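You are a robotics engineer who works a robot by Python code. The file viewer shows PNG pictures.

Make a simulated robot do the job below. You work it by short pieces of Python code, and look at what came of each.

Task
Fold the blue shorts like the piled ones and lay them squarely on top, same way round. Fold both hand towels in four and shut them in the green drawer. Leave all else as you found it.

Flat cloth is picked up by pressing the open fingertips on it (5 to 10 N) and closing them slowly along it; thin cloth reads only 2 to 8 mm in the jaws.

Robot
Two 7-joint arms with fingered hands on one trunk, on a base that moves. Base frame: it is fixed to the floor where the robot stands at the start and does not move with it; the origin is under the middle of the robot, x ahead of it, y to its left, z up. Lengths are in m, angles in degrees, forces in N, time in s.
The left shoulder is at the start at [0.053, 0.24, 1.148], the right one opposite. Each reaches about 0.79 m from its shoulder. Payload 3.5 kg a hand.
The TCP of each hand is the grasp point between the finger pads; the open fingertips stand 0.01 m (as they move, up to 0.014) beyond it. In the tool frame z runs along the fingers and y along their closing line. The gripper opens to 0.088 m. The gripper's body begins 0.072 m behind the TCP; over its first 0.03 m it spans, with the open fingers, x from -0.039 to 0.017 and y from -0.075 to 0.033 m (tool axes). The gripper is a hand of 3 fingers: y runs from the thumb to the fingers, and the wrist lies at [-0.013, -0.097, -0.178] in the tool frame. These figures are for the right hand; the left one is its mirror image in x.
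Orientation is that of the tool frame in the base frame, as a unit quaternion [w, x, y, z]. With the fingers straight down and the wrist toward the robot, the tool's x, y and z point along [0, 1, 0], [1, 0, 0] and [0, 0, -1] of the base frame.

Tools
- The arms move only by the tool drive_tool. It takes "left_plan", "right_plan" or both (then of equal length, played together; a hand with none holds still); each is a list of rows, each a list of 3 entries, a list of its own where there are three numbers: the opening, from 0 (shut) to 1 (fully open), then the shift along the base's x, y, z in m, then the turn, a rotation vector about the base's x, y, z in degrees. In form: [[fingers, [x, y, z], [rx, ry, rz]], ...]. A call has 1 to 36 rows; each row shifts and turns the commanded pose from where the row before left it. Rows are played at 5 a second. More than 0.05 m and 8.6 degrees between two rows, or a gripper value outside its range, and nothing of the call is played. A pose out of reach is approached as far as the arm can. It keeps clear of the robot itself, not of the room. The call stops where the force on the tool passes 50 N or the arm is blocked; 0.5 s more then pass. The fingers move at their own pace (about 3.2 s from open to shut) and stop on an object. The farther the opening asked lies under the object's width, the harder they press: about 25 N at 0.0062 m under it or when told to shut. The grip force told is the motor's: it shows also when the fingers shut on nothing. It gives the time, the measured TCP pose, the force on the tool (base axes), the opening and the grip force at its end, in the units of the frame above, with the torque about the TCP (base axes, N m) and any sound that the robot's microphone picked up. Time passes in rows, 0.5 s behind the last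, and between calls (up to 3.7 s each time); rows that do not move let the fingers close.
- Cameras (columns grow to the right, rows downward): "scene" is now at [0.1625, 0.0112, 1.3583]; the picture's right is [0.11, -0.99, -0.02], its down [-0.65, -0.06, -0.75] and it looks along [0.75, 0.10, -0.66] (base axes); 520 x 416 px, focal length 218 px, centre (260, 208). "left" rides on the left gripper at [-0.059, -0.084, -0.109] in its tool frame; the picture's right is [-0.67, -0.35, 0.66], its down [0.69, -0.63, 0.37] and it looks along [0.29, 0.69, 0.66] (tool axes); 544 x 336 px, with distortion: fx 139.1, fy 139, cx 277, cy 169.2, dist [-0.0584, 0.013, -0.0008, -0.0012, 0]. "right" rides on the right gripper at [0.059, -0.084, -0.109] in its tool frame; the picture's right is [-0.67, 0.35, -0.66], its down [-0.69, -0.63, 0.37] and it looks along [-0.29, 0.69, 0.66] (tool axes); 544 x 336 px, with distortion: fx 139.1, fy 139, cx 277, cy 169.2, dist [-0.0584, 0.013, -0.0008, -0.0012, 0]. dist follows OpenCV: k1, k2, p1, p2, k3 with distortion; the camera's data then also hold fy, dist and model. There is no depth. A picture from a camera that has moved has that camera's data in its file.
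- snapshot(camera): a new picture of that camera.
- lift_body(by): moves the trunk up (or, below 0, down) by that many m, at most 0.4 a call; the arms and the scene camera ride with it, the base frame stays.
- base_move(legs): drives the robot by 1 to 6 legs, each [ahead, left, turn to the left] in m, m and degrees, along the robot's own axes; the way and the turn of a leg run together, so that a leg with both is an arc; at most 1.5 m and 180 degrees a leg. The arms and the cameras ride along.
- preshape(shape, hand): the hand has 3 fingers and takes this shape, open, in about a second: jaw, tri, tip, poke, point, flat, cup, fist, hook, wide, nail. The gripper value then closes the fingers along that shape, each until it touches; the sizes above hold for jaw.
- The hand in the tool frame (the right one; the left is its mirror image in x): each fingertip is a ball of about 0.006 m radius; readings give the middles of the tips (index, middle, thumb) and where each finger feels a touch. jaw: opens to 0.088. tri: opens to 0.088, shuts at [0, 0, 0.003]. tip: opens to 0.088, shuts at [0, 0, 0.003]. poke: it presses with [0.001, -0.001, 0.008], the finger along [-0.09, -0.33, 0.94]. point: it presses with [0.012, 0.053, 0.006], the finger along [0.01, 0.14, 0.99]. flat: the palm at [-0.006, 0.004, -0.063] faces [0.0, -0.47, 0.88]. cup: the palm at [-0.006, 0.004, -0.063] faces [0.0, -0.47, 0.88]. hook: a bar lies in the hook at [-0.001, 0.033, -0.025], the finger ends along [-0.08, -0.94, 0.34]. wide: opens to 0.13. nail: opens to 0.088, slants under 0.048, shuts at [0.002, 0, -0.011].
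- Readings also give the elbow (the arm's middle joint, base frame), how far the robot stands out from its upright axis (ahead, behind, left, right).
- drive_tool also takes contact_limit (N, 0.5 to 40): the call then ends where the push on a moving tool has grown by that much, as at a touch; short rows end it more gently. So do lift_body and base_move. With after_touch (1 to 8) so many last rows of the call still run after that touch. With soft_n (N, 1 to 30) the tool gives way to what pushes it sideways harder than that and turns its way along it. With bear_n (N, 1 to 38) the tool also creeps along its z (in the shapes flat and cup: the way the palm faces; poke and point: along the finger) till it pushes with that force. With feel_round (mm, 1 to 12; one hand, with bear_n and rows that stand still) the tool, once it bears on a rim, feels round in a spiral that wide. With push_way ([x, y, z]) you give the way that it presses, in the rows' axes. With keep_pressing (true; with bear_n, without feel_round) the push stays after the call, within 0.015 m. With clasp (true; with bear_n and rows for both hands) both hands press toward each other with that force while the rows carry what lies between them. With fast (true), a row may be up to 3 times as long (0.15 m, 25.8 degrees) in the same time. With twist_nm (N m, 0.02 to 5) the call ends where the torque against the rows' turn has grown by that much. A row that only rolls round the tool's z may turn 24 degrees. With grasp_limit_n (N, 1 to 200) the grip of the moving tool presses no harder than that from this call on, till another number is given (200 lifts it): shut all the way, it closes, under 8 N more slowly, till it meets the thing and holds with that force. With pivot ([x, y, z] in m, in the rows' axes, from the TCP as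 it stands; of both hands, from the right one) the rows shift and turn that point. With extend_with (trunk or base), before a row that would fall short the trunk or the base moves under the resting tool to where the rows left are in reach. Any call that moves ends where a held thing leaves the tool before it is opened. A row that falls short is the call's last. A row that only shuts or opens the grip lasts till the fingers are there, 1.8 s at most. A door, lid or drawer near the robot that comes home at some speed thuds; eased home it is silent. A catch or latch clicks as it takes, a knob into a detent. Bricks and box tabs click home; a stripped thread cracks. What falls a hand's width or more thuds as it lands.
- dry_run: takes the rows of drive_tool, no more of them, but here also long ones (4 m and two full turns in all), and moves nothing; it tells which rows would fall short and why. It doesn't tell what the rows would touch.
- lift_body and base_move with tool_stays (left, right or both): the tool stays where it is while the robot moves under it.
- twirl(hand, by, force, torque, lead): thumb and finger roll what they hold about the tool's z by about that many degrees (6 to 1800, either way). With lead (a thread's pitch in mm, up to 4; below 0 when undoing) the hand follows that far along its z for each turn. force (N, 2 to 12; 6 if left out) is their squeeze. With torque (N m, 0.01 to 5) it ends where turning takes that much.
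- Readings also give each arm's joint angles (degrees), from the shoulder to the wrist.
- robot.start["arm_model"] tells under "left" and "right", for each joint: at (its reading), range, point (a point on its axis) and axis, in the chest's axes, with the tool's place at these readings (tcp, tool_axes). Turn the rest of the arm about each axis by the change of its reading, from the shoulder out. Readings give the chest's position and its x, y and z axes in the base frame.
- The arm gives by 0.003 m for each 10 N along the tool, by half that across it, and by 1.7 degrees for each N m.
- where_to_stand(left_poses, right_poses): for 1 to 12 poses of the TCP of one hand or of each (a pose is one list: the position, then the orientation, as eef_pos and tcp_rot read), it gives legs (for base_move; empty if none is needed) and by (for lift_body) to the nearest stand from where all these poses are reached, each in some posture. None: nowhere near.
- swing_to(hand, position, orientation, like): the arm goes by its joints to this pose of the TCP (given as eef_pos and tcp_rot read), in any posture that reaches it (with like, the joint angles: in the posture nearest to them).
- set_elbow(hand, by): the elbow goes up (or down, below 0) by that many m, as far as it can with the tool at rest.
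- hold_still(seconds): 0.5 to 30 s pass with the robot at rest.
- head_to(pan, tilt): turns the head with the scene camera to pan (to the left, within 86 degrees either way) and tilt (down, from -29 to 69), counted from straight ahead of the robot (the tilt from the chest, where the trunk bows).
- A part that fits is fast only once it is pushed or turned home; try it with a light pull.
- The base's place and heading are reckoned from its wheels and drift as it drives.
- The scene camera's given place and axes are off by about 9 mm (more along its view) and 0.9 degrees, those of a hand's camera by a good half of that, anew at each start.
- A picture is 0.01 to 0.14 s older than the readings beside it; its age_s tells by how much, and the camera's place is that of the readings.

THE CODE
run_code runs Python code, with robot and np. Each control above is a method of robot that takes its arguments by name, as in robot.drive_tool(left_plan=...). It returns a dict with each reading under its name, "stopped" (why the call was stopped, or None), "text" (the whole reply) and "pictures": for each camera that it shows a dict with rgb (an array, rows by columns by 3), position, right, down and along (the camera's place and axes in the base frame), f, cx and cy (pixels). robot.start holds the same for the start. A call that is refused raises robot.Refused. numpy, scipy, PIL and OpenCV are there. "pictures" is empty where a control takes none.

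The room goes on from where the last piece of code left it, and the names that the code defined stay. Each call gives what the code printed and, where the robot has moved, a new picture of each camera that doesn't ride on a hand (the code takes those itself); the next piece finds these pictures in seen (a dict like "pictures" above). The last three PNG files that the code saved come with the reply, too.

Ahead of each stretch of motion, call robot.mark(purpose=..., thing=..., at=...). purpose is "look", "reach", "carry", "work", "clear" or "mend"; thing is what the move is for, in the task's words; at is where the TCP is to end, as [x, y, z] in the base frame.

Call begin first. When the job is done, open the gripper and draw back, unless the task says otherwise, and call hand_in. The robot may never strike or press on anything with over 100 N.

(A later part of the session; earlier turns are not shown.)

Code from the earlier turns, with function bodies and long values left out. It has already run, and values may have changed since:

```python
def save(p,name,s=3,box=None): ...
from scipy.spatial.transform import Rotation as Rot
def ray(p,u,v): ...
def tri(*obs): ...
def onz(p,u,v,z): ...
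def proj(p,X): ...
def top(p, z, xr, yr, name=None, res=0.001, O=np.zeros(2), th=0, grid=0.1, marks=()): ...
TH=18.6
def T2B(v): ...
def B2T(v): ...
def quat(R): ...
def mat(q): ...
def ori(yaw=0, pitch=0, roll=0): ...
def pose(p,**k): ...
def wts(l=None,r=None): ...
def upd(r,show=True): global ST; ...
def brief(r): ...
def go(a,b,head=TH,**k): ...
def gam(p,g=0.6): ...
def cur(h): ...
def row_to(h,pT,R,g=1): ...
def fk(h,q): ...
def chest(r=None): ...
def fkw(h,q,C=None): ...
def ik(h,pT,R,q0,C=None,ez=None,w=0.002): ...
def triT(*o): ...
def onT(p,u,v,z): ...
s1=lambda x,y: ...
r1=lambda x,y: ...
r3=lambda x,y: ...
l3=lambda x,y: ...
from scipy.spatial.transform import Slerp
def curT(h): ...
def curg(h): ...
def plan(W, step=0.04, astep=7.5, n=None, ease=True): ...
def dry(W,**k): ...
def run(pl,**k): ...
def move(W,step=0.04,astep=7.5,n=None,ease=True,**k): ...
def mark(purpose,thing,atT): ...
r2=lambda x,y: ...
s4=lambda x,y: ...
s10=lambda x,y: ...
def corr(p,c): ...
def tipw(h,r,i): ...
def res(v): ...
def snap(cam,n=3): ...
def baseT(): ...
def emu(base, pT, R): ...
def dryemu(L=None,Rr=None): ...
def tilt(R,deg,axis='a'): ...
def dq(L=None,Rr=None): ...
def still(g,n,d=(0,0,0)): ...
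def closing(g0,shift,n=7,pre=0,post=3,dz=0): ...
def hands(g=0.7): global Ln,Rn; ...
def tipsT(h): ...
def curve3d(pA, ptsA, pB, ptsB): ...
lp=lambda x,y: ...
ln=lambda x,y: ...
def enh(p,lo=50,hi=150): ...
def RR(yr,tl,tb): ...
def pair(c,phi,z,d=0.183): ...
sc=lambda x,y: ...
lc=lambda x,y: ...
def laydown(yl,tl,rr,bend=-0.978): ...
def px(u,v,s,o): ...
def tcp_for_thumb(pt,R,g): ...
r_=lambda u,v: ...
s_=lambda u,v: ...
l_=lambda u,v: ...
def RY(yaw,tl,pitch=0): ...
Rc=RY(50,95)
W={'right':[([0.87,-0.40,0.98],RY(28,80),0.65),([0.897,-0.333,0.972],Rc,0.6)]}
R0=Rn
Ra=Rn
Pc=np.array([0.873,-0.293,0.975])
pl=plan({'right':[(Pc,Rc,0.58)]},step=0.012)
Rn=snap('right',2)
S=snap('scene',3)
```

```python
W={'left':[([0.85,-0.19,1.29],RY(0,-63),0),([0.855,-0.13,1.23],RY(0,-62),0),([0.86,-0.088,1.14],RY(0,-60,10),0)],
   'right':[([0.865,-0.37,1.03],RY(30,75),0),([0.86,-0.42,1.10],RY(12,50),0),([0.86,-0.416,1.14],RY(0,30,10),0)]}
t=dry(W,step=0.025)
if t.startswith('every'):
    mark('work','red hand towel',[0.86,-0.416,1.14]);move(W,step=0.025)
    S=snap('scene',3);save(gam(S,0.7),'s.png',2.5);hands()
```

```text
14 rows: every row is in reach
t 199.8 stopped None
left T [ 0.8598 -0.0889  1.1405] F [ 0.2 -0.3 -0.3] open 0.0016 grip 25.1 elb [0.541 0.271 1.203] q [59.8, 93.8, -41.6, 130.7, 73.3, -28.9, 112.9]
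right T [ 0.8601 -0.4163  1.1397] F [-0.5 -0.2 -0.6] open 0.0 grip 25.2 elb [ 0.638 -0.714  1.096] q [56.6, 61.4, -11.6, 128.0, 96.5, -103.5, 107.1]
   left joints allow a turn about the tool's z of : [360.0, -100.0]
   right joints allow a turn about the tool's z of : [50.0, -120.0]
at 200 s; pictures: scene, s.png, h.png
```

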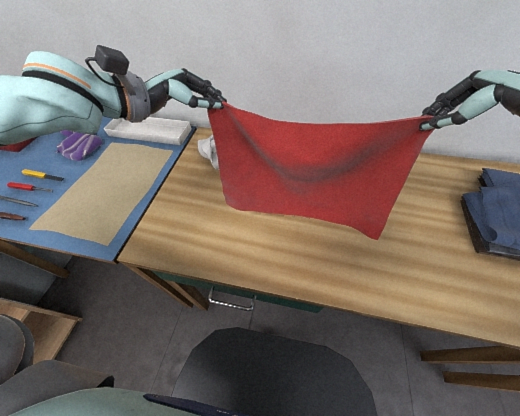

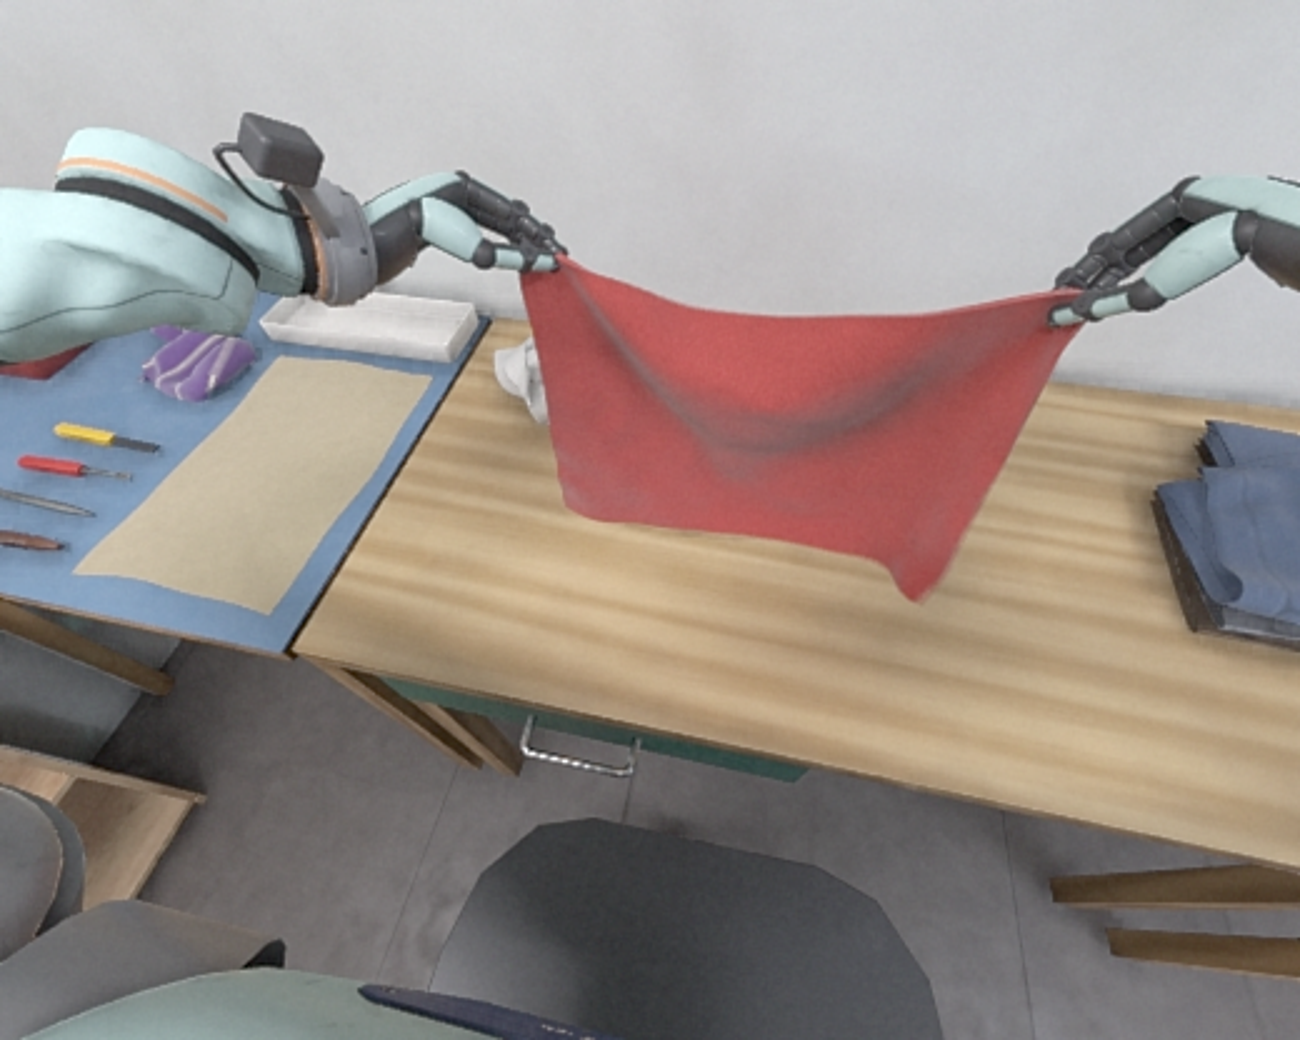

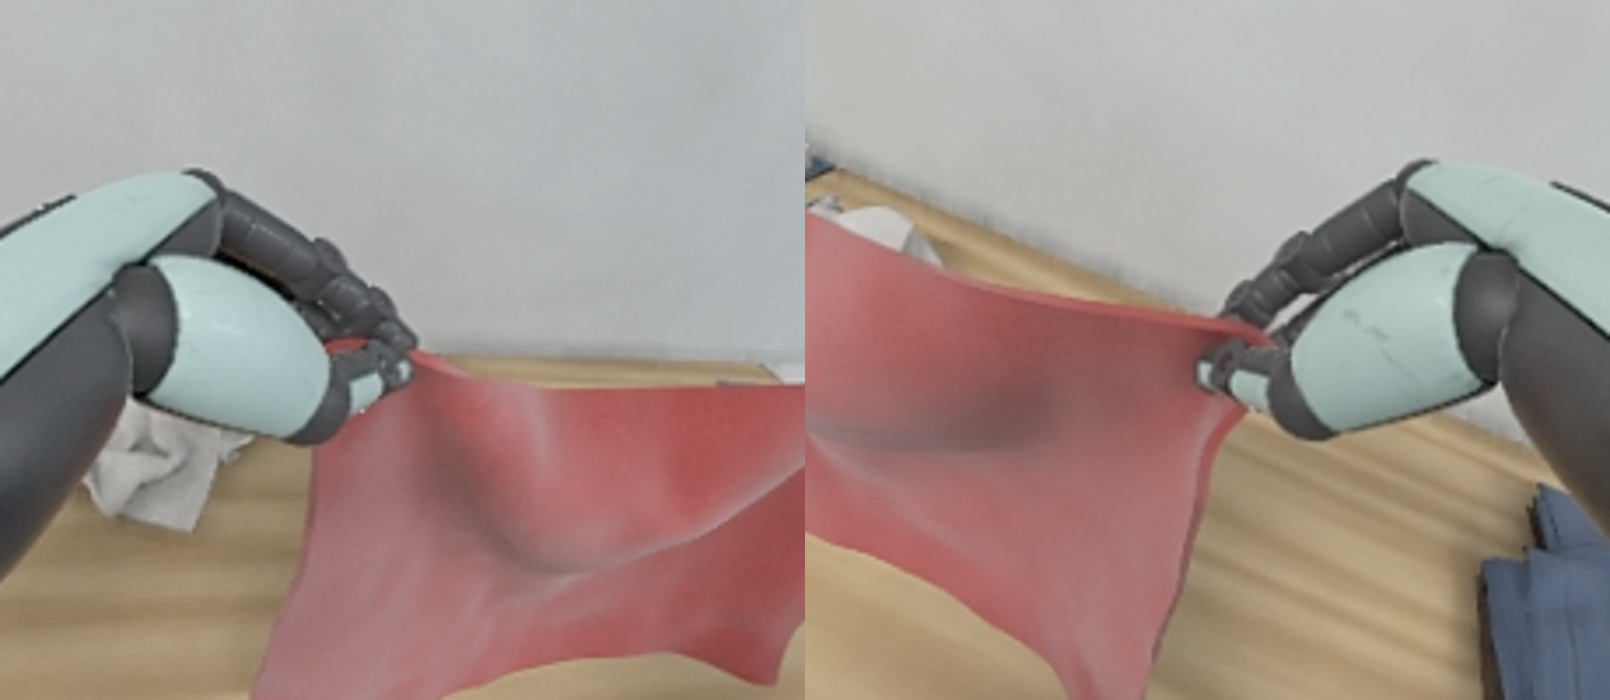

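```python
Ln=snap('left',3);Rn=snap('right',3);S=snap('scene',4)
save(gam(Ln,0.7),'l.png',4,(200,150,480,336));save(gam(Rn,0.7),'r.png',4,(60,100,340,336));save(gam(S,0.7),'s.png',5,(190,80,450,250))
```

```text
at 202 s; pictures: l.png, r.png, s.png
```

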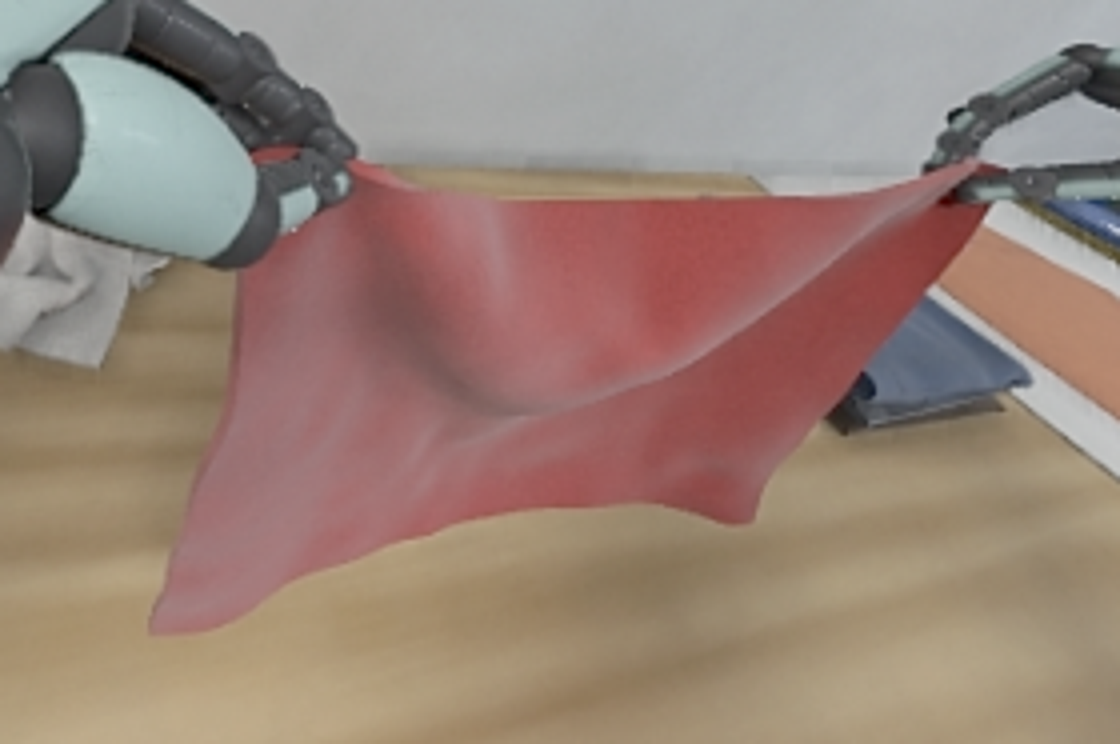

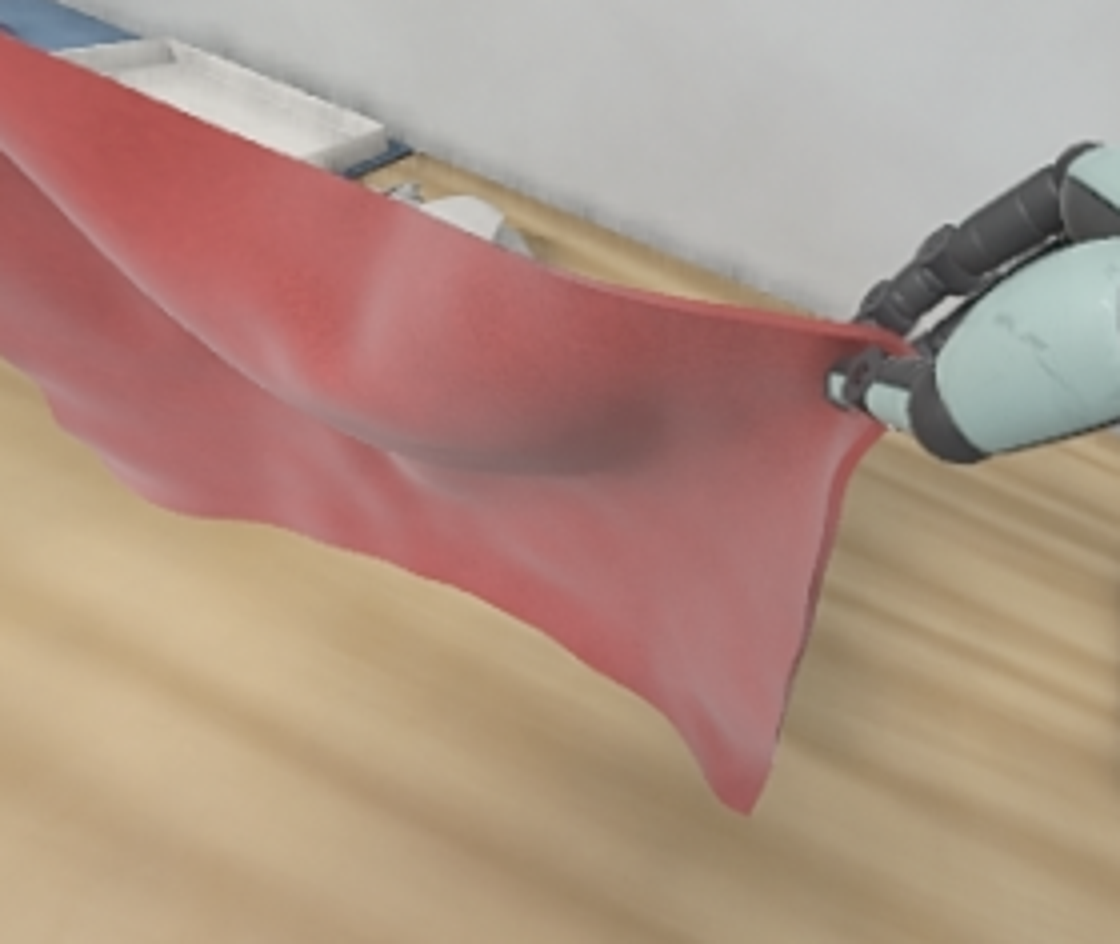

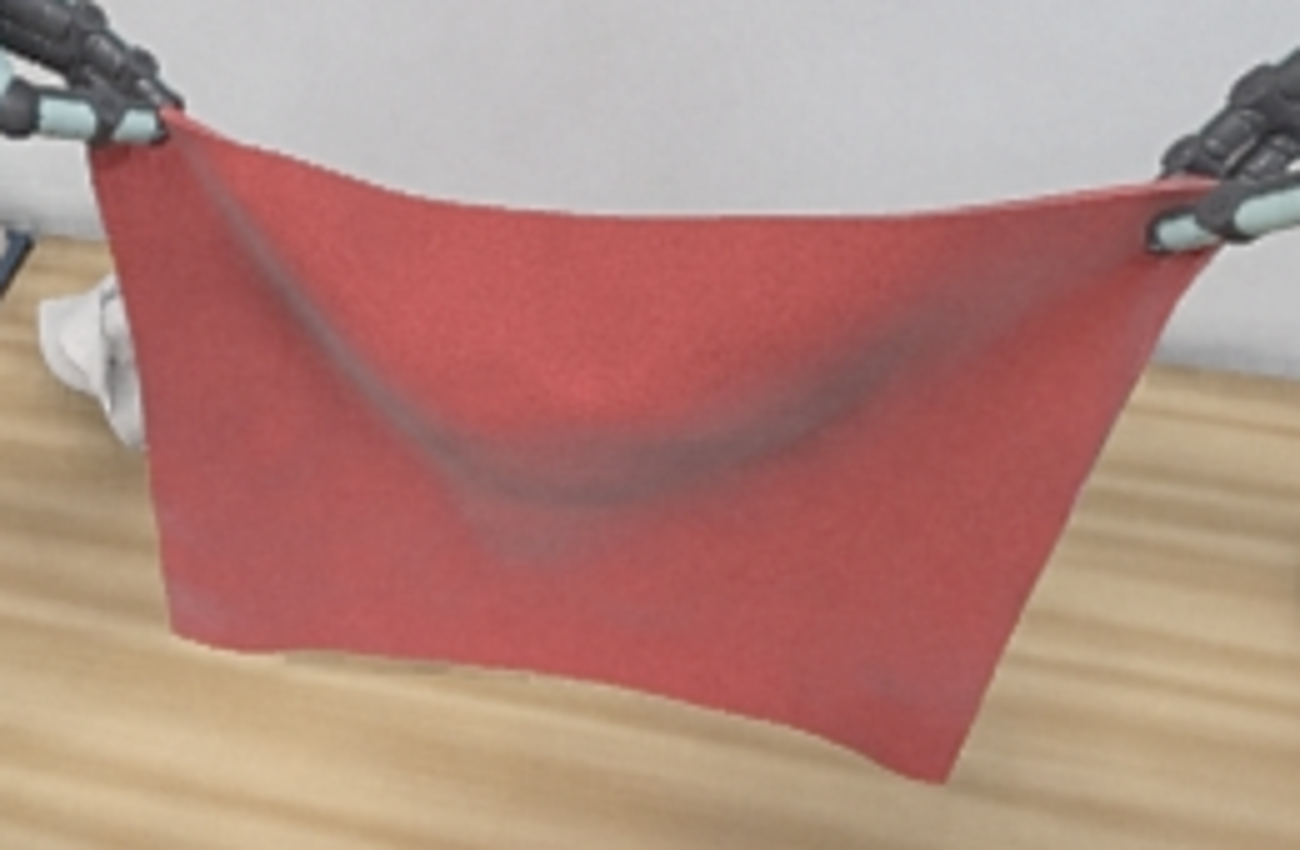

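```python
l_=lambda u,v:(Ln,*px(u,v,4,(200,150)));r_=lambda u,v:(Rn,*px(u,v,4,(60,100)));s_=lambda u,v:(S,*px(u,v,5,(190,80)))
print('BL',triT(l_(150,632),s_(173,632)))
print('BR',triT(l_(753,522),s_(946,784),r_(750,815)))
print('TR',triT(l_(1000,175),s_(1250,200),r_(925,370)))
print('TL',triT(l_(245,152),s_(83,110)))
print('midtop',triT(l_(720,200),s_(660,215)))
for ba in (0.22,0.28):
  b1=(ba,-0.42,0)
  for (yl,pl_),(yr,pr) in (((-55,32),(35,32)),((-40,32),(25,32))):
    print(ba,yl,dq([(b1,[0.70,-0.255,1.05],RY(0,-60,10)),(b1,[0.86,-0.255,0.95],ori(yl,40)),(b1,[0.70,-0.255,0.83],ori(yl,pl_))],[(b1,[0.70,-0.585,1.05],RY(0,30,10)),(b1,[0.86,-0.585,0.95],ori(yr,35)),(b1,[0.70,-0.585,0.83],ori(yr,pr))]))
```

```text
BL (array([ 0.8344, -0.0666,  0.8772]), [0.002, 0.002])
BR (array([ 0.8087, -0.4474,  0.8813]), [0.0022, 0.0022, 0.0012])
TR (array([ 0.8621, -0.433 ,  1.1453]), [0.0012, 0.0029, 0.0037])
TL (array([ 0.8637, -0.0685,  1.1439]), [0.0022, 0.0022])
midtop (array([ 0.8722, -0.2679,  1.1175]), [0.0019, 0.0019])
0.22 -55 ok
0.22 -40 ok
0.28 -55 ok
0.28 -40 ok
at 202 s; pictures: scene
```

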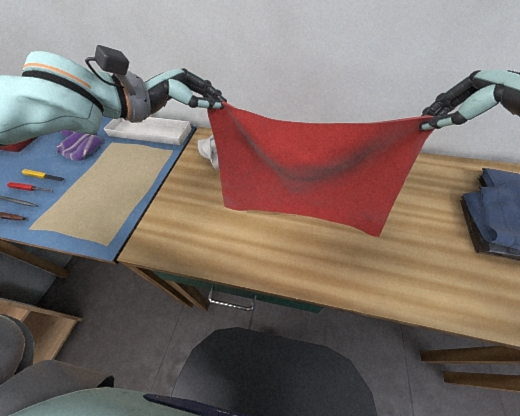

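```python
mark('carry','red hand towel',[0.70,-0.586,1.14])
go(0.22,-0.42)
print(curT('left'),curT('right'))
bc=-0.421;hw=0.169
def LR(a,z,Rl,Rr,g=0,bc_=None,hw_=None): 
    c=bc if bc_ is None else bc_;w=hw if hw_ is None else hw_
    return ([a,c+w,z],Rl,g),([a,c-w,z],Rr,g)
def WW(*ws): return {'left':[w[0] for w in ws],'right':[w[1] for w in ws]}
W=WW(LR(0.70,1.075,RY(0,-60,10),RY(0,30,10)),LR(0.77,1.02,RY(-5,-55,5),RY(0,30,3)),LR(0.84,0.955,RY(-8,-50,0),RY(0,28,-3)),LR(0.875,0.905,RY(-10,-45,-3),RY(0,25,-5)))
t=dry(W,step=0.02)
S=snap('scene',2);save(gam(S,0.7),'s.png',2.5)
```

```text
t 204.7 stopped None
left T [ 0.7027 -0.2623  1.1402] F [ 0.4 -0.3 -1.1] open 0.0016 grip 25.0 elb [0.385 0.098 1.203] q [59.8, 93.8, -41.7, 130.5, 73.5, -28.8, 112.6]
right T [ 0.7011 -0.5905  1.14  ] F [-0.4 -0.9 -0.5] open 0.0 grip 24.7 elb [ 0.478 -0.886  1.095] q [56.6, 61.4, -11.5, 127.9, 96.6, -103.4, 106.9]
base [ 0.22 -0.42] 18.2 [0.52, 0.25, 0.59, 0.54]
[ 0.70272747 -0.26234412  1.1402    ] [ 0.70108657 -0.59045868  1.14      ]
18 rows: every row is in reach
at 205 s; pictures: scene, s.png
```

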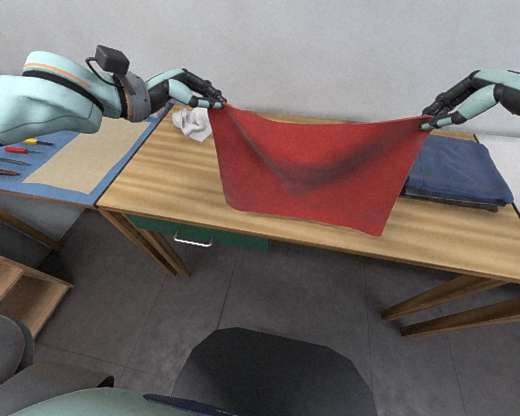

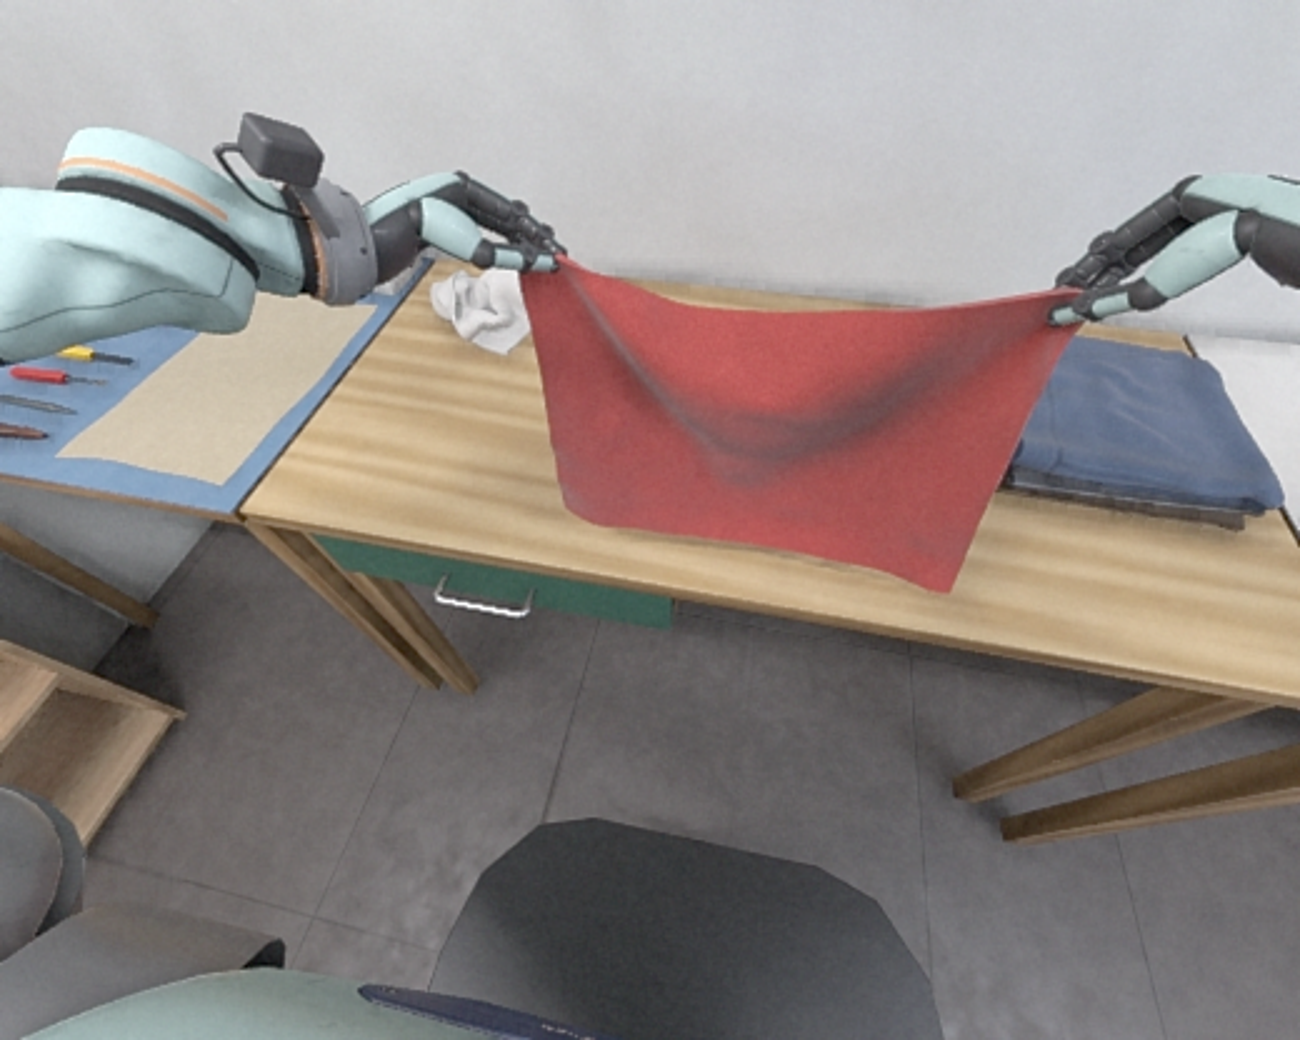

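```python
bc=-0.425
W=WW(LR(0.712,1.075,RY(0,-60,10),RY(0,30,10)),LR(0.775,1.02,RY(-5,-55,5),RY(0,30,3)),LR(0.845,0.955,RY(-8,-50,0),RY(0,28,-3)),LR(0.88,0.905,RY(-10,-45,-3),RY(0,25,-5)))
t=dry(W,step=0.02)
if t.startswith('every'):
    mark('work','red hand towel',[0.88,-0.594,0.905]);move(W,step=0.02)
    S=snap('scene',4);save(gam(S,0.7),'s.png',5,(160,100,440,280));hands()
    top(gam(S,0.7),0.802,(0.6,1.0),(-0.72,-0.12),'t.png',res=0.0005,th=TH,grid=0.05)
```

```text
18 rows: every row is in reach
t 213.0 stopped None
left T [ 0.8799 -0.2558  0.9048] F [-1.4 -0.8 -0.8] open 0.0012 grip 24.8 elb [ 0.537 -0.033  1.068] q [65.8, 47.1, -54.0, 57.1, 130.1, -51.4, 17.4]
right T [ 0.8798 -0.5934  0.9045] F [0.5 0.3 1.2] open 0.0 grip 25.3 elb [ 0.527 -0.772  1.009] q [56.7, 33.5, -21.9, 69.9, 76.4, -79.0, 51.8]
   left joints allow a turn about the tool's z of : [30.0, -80.0]
   right joints allow a turn about the tool's z of : [80.0, -60.0]
at 213 s; pictures: scene, s.png, h.png, t.png
```

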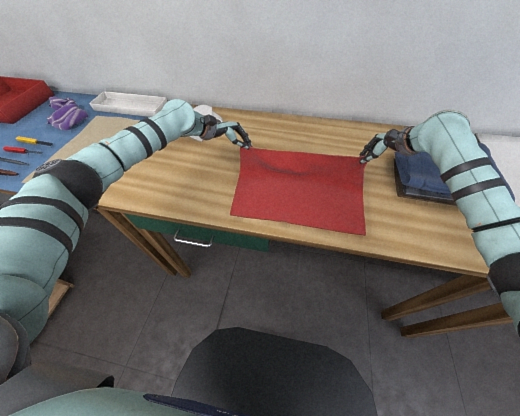

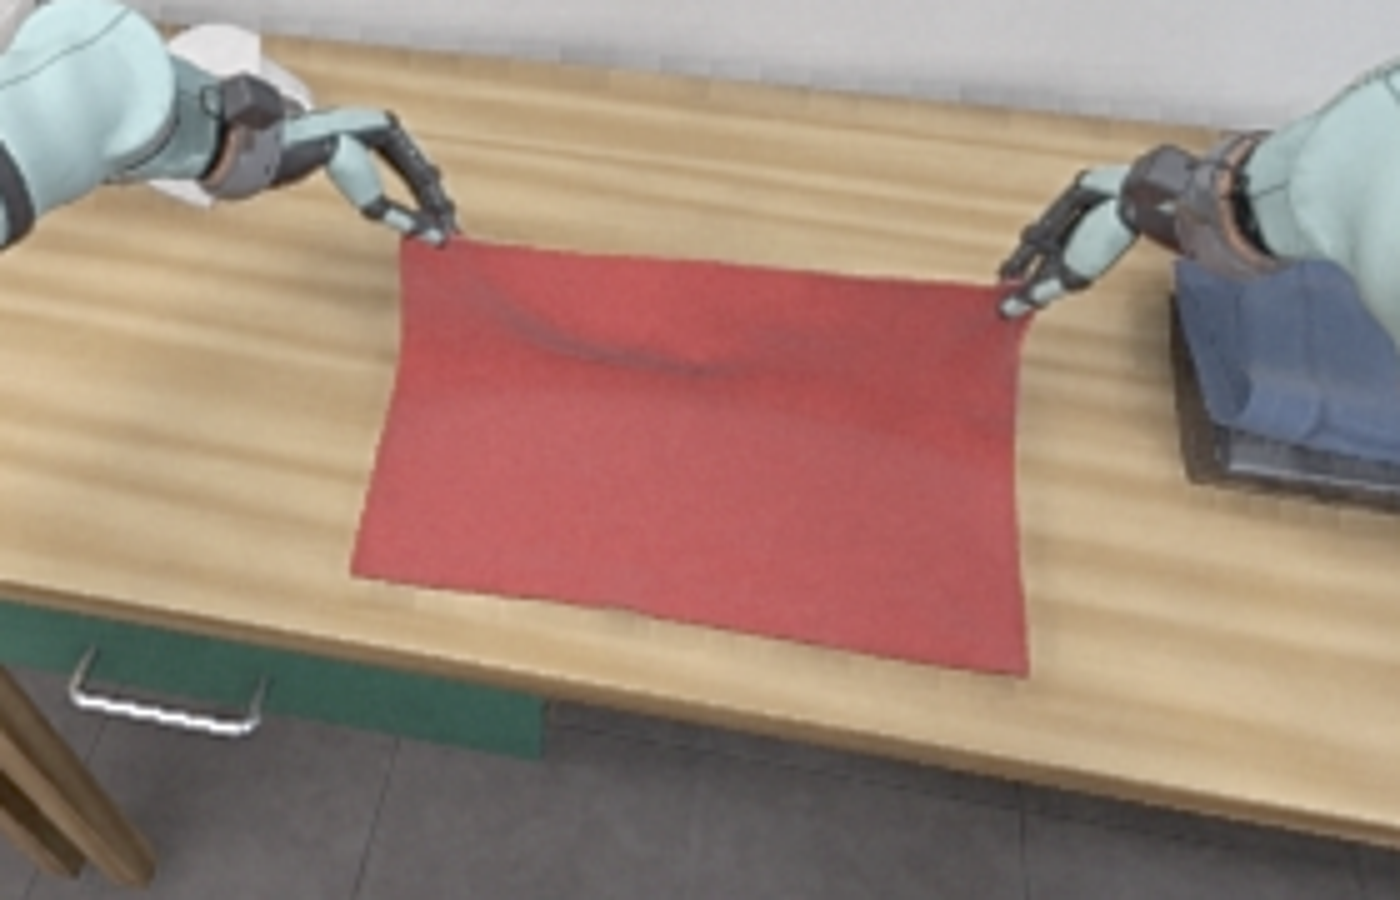

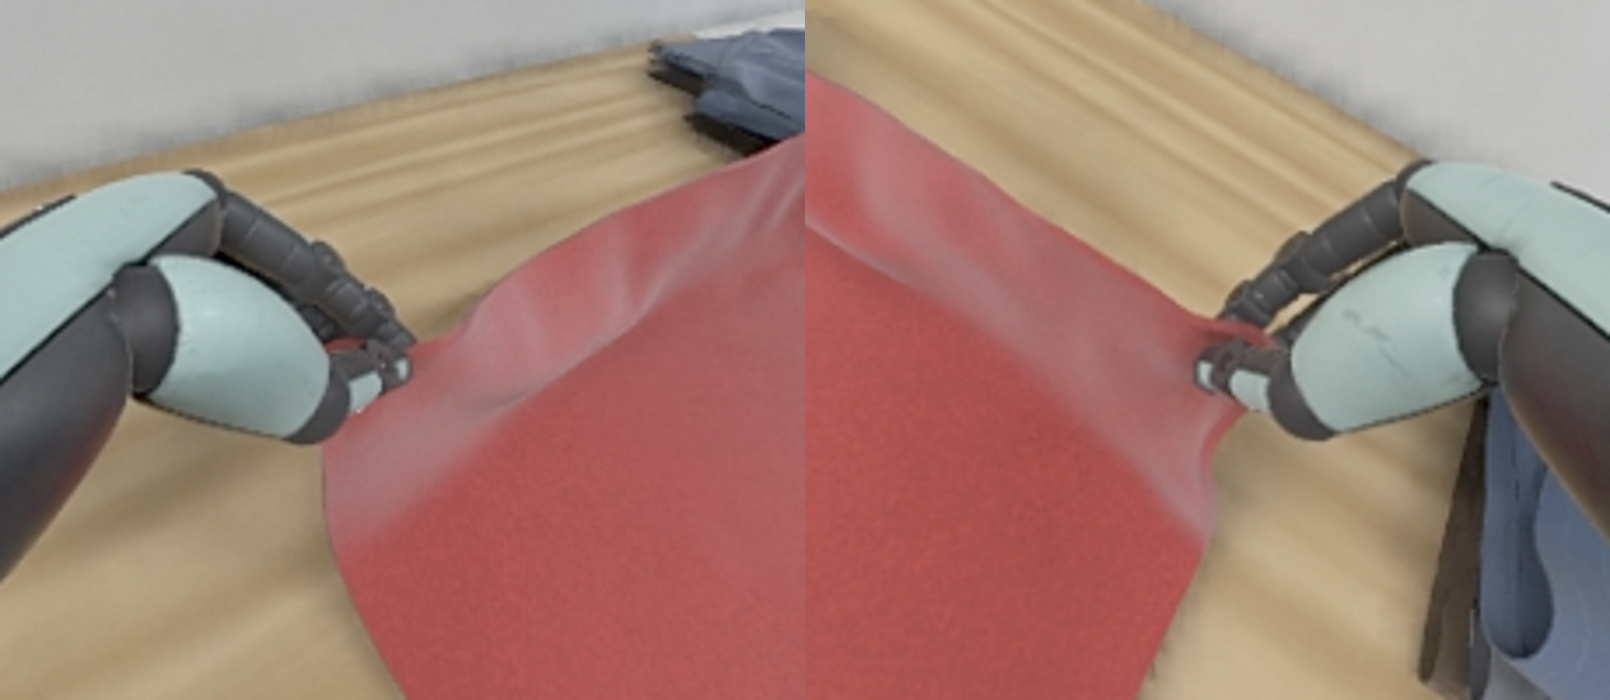

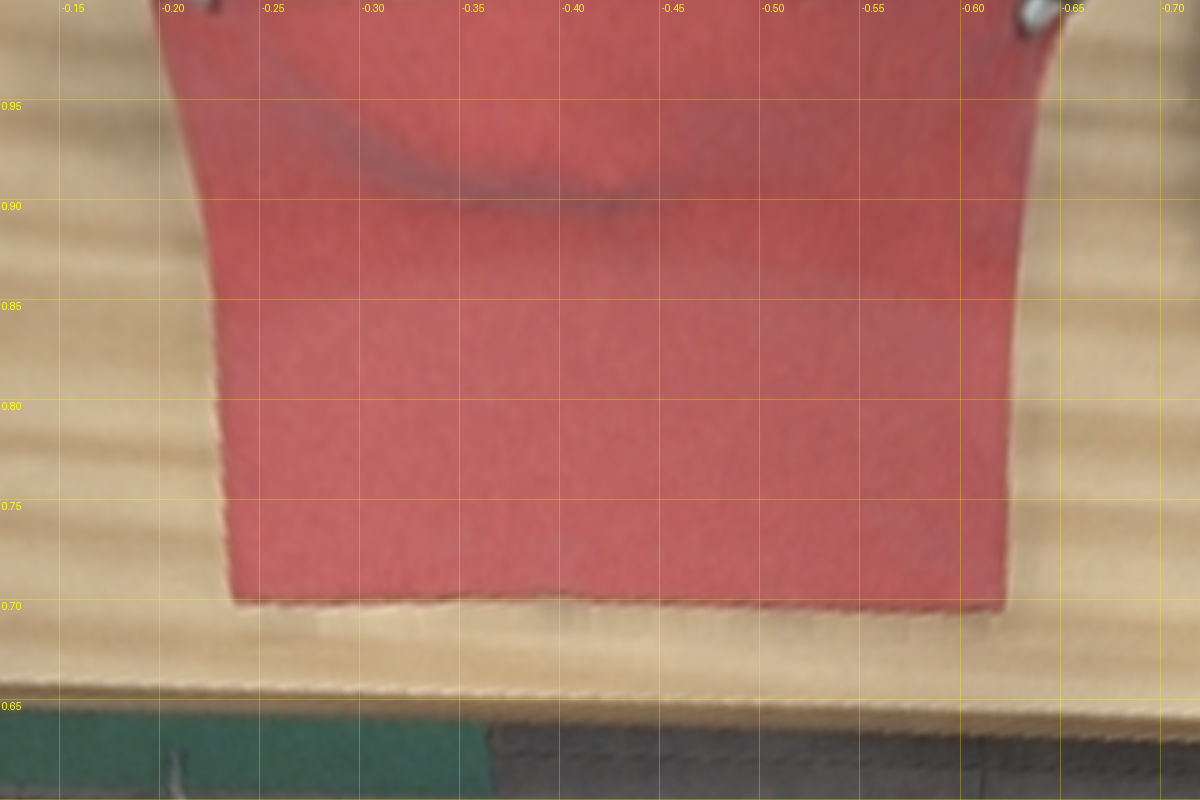

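```python
bc=-0.429;hw=0.170
RLf=ori(-55,30);RRf=ori(30,30)
def sl(R0,R1,f): return Slerp([0,1],Rot.from_matrix([R0,R1]))(f).as_matrix()
R0l,R0r=cur('left')[1],cur('right')[1]
W=WW(*[LR(a,z,sl(R0l,RLf,f),sl(R0r,RRf,f)) for a,z,f in ((0.835,0.915,0.25),(0.78,0.903,0.55),(0.735,0.865,0.85),(0.708,0.823,1))])
W['right'][-1][0][0]=0.706
t=dry(W,step=0.018)
if t.startswith('every'):
    mark('work','red hand towel',[0.706,-0.599,0.823]);move(W,step=0.018)
    S=snap('scene',4);save(gam(S,0.7),'s.png',6,(190,140,420,280));hands()
    top(gam(S,0.7),0.804,(0.6,0.9),(-0.72,-0.12),'t.png',res=0.0005,th=TH,grid=0.05)
```

```text
14 rows: every row is in reach
t 216.3 stopped None
left T [ 0.707  -0.2597  0.8237] F [ 0.7 -0.2 -0.3] open 0.0007 grip 25.0 elb [0.391 0.054 0.995] q [27.3, 58.7, -40.7, 104.1, 105.9, -21.9, -42.0]
right T [ 0.7054 -0.5992  0.8234] F [0.6 0.2 0.3] open 0.0 grip 25.0 elb [ 0.316 -0.847  0.913] q [10.3, 40.6, -21.5, 115.5, 39.1, -37.0, 19.3]
   left joints allow a turn about the tool's z of : [230.0, 0.0]
   right joints allow a turn about the tool's z of : [50.0, -30.0]
at 216 s; pictures: scene, s.png, h.png, t.png
```

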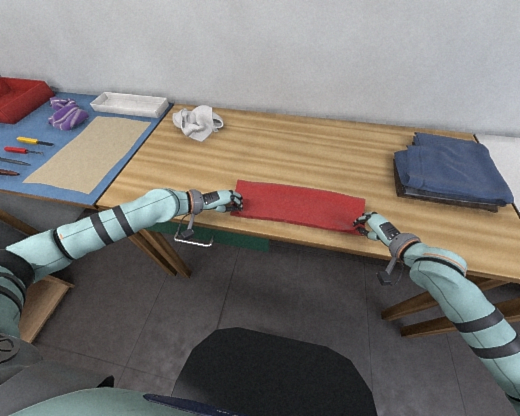

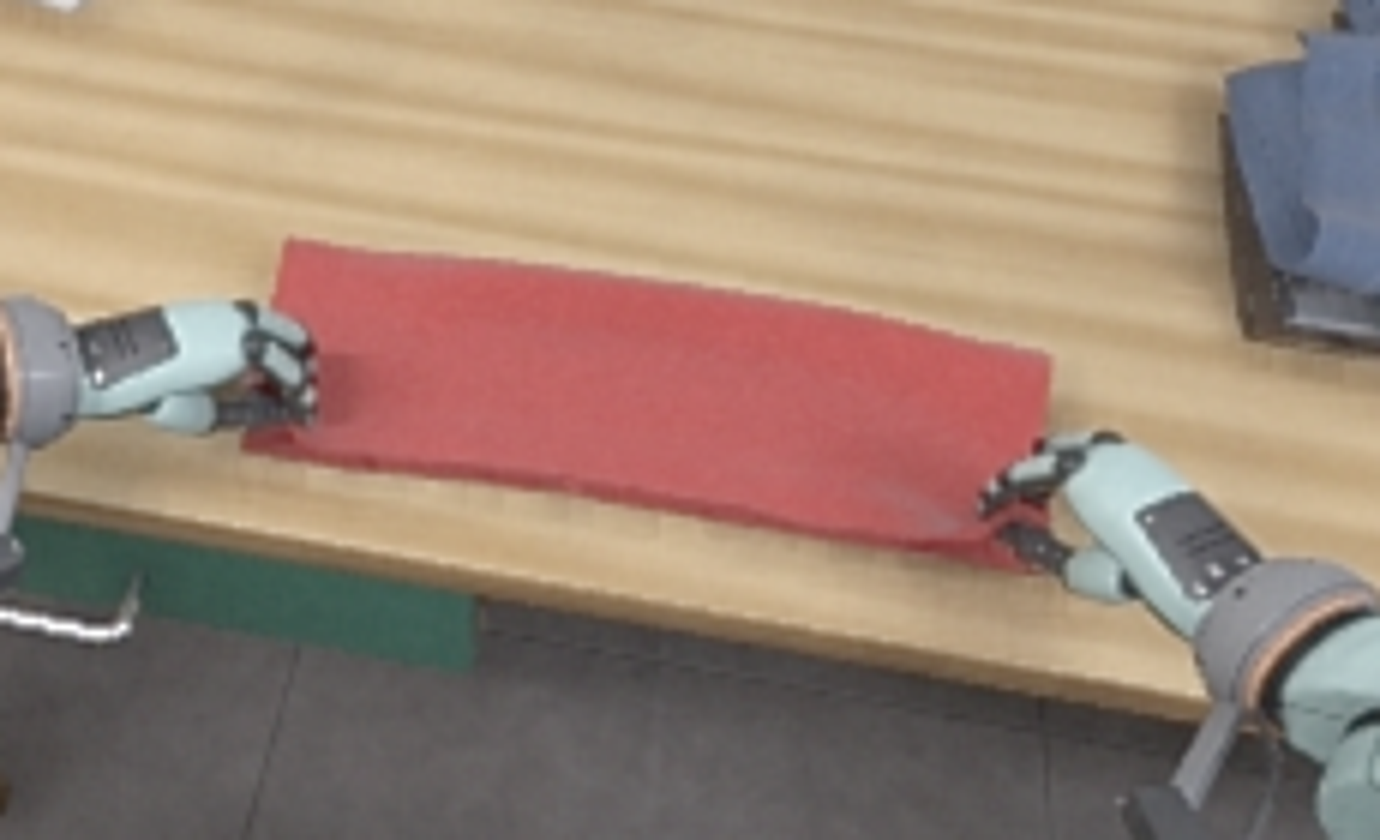

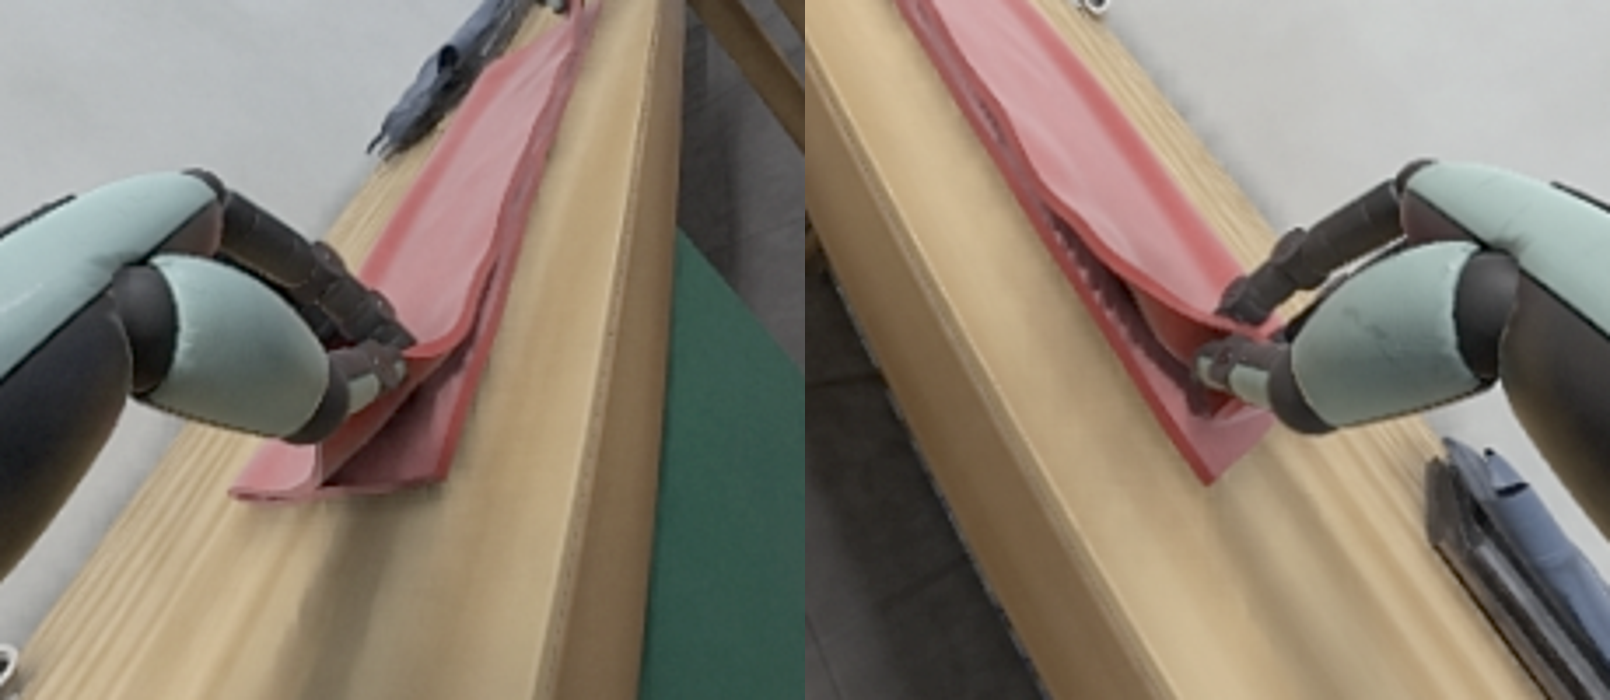

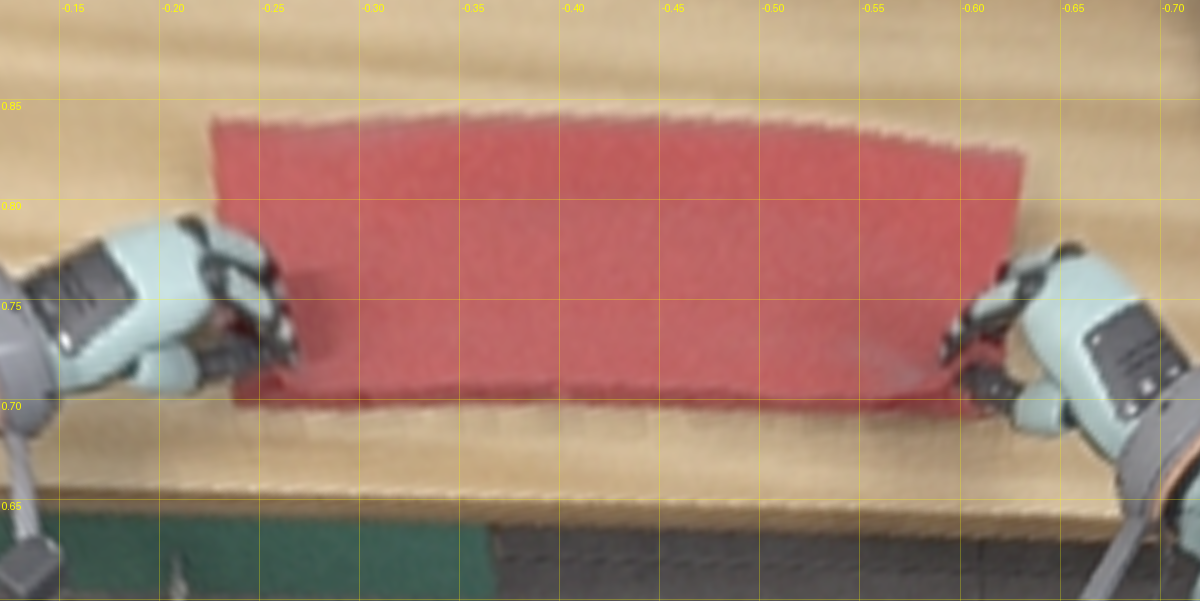

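```python
l0,r0=curT('left'),curT('right')
dl=np.array([-0.57,0.82,0]);dr_=np.array([-0.85,-0.53,0]);up=np.array([0,0,1.])
mark('clear','red hand towel',[0.68,-0.64,0.97])
W={'left':[(l0+[-0.003,0,0.002],RLf,0.12),(l0+dl*0.008+up*0.005,RLf,0.28),(l0+dl*0.045+up*0.006,RLf,0.35)],
   'right':[(r0+[-0.002,0,0.002],RRf,0.12),(r0+dr_*0.008+up*0.005,RRf,0.28),(r0+dr_*0.045+up*0.006,RRf,0.35)]}
p1=plan(W,step=0.006,ease=False)
run(p1)
W={'left':[([0.68,-0.21,0.87],ori(-50,25),0.45),([0.71,-0.20,0.98],ori(-35,15),0.6)],
   'right':[([0.665,-0.63,0.87],ori(30,25),0.45),([0.69,-0.64,0.98],ori(25,15),0.6)]}
move(W,step=0.035)
S=snap('scene',4);save(gam(S,0.7),'s.png',6,(190,140,420,280));hands()
top(gam(S,0.7),0.804,(0.6,0.9),(-0.72,-0.12),'t.png',res=0.0005,th=TH,grid=0.05)
```

```text
t 218.5 stopped None
left T [ 0.6817 -0.2231  0.8294] F [ 0.4  0.1 -0.1] open 0.0299 grip 0.0 elb [0.353 0.072 1.001] q [18.3, 62.3, -32.3, 107.6, 114.9, -25.8, -50.0]
right T [ 0.6678 -0.6224  0.8298] F [ 0.9 -0.6 -0.6] open 0.029 grip 0.2 elb [ 0.277 -0.87   0.928] q [2.4, 45.4, -18.4, 122.1, 39.3, -33.9, 19.0]
   left joints allow a turn about the tool's z of : [230.0, -10.0]
   right joints allow a turn about the tool's z of : [60.0, -30.0]
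t 220.2 stopped None
left T [ 0.71   -0.1997  0.9797] F [ 0.4 -0.3  0.1] open 0.0517 grip 0.0 elb [0.4   0.097 1.131] q [43.1, 82.1, -36.0, 124.8, 77.3, -47.7, 38.5]
right T [ 0.6903 -0.6406  0.9799] F [-0.1  0.3 -1.5] open 0.0538 grip 0.1 elb [ 0.39  -0.914  1.026] q [28.6, 62.4, -13.2, 131.7, 72.7, -78.5, 52.0]
   left joints allow a turn about the tool's z of : [270.0, -80.0]
   right joints allow a turn about the tool's z of : [60.0, -280.0]
at 220 s; pictures: scene, s.png, h.png, t.png
```

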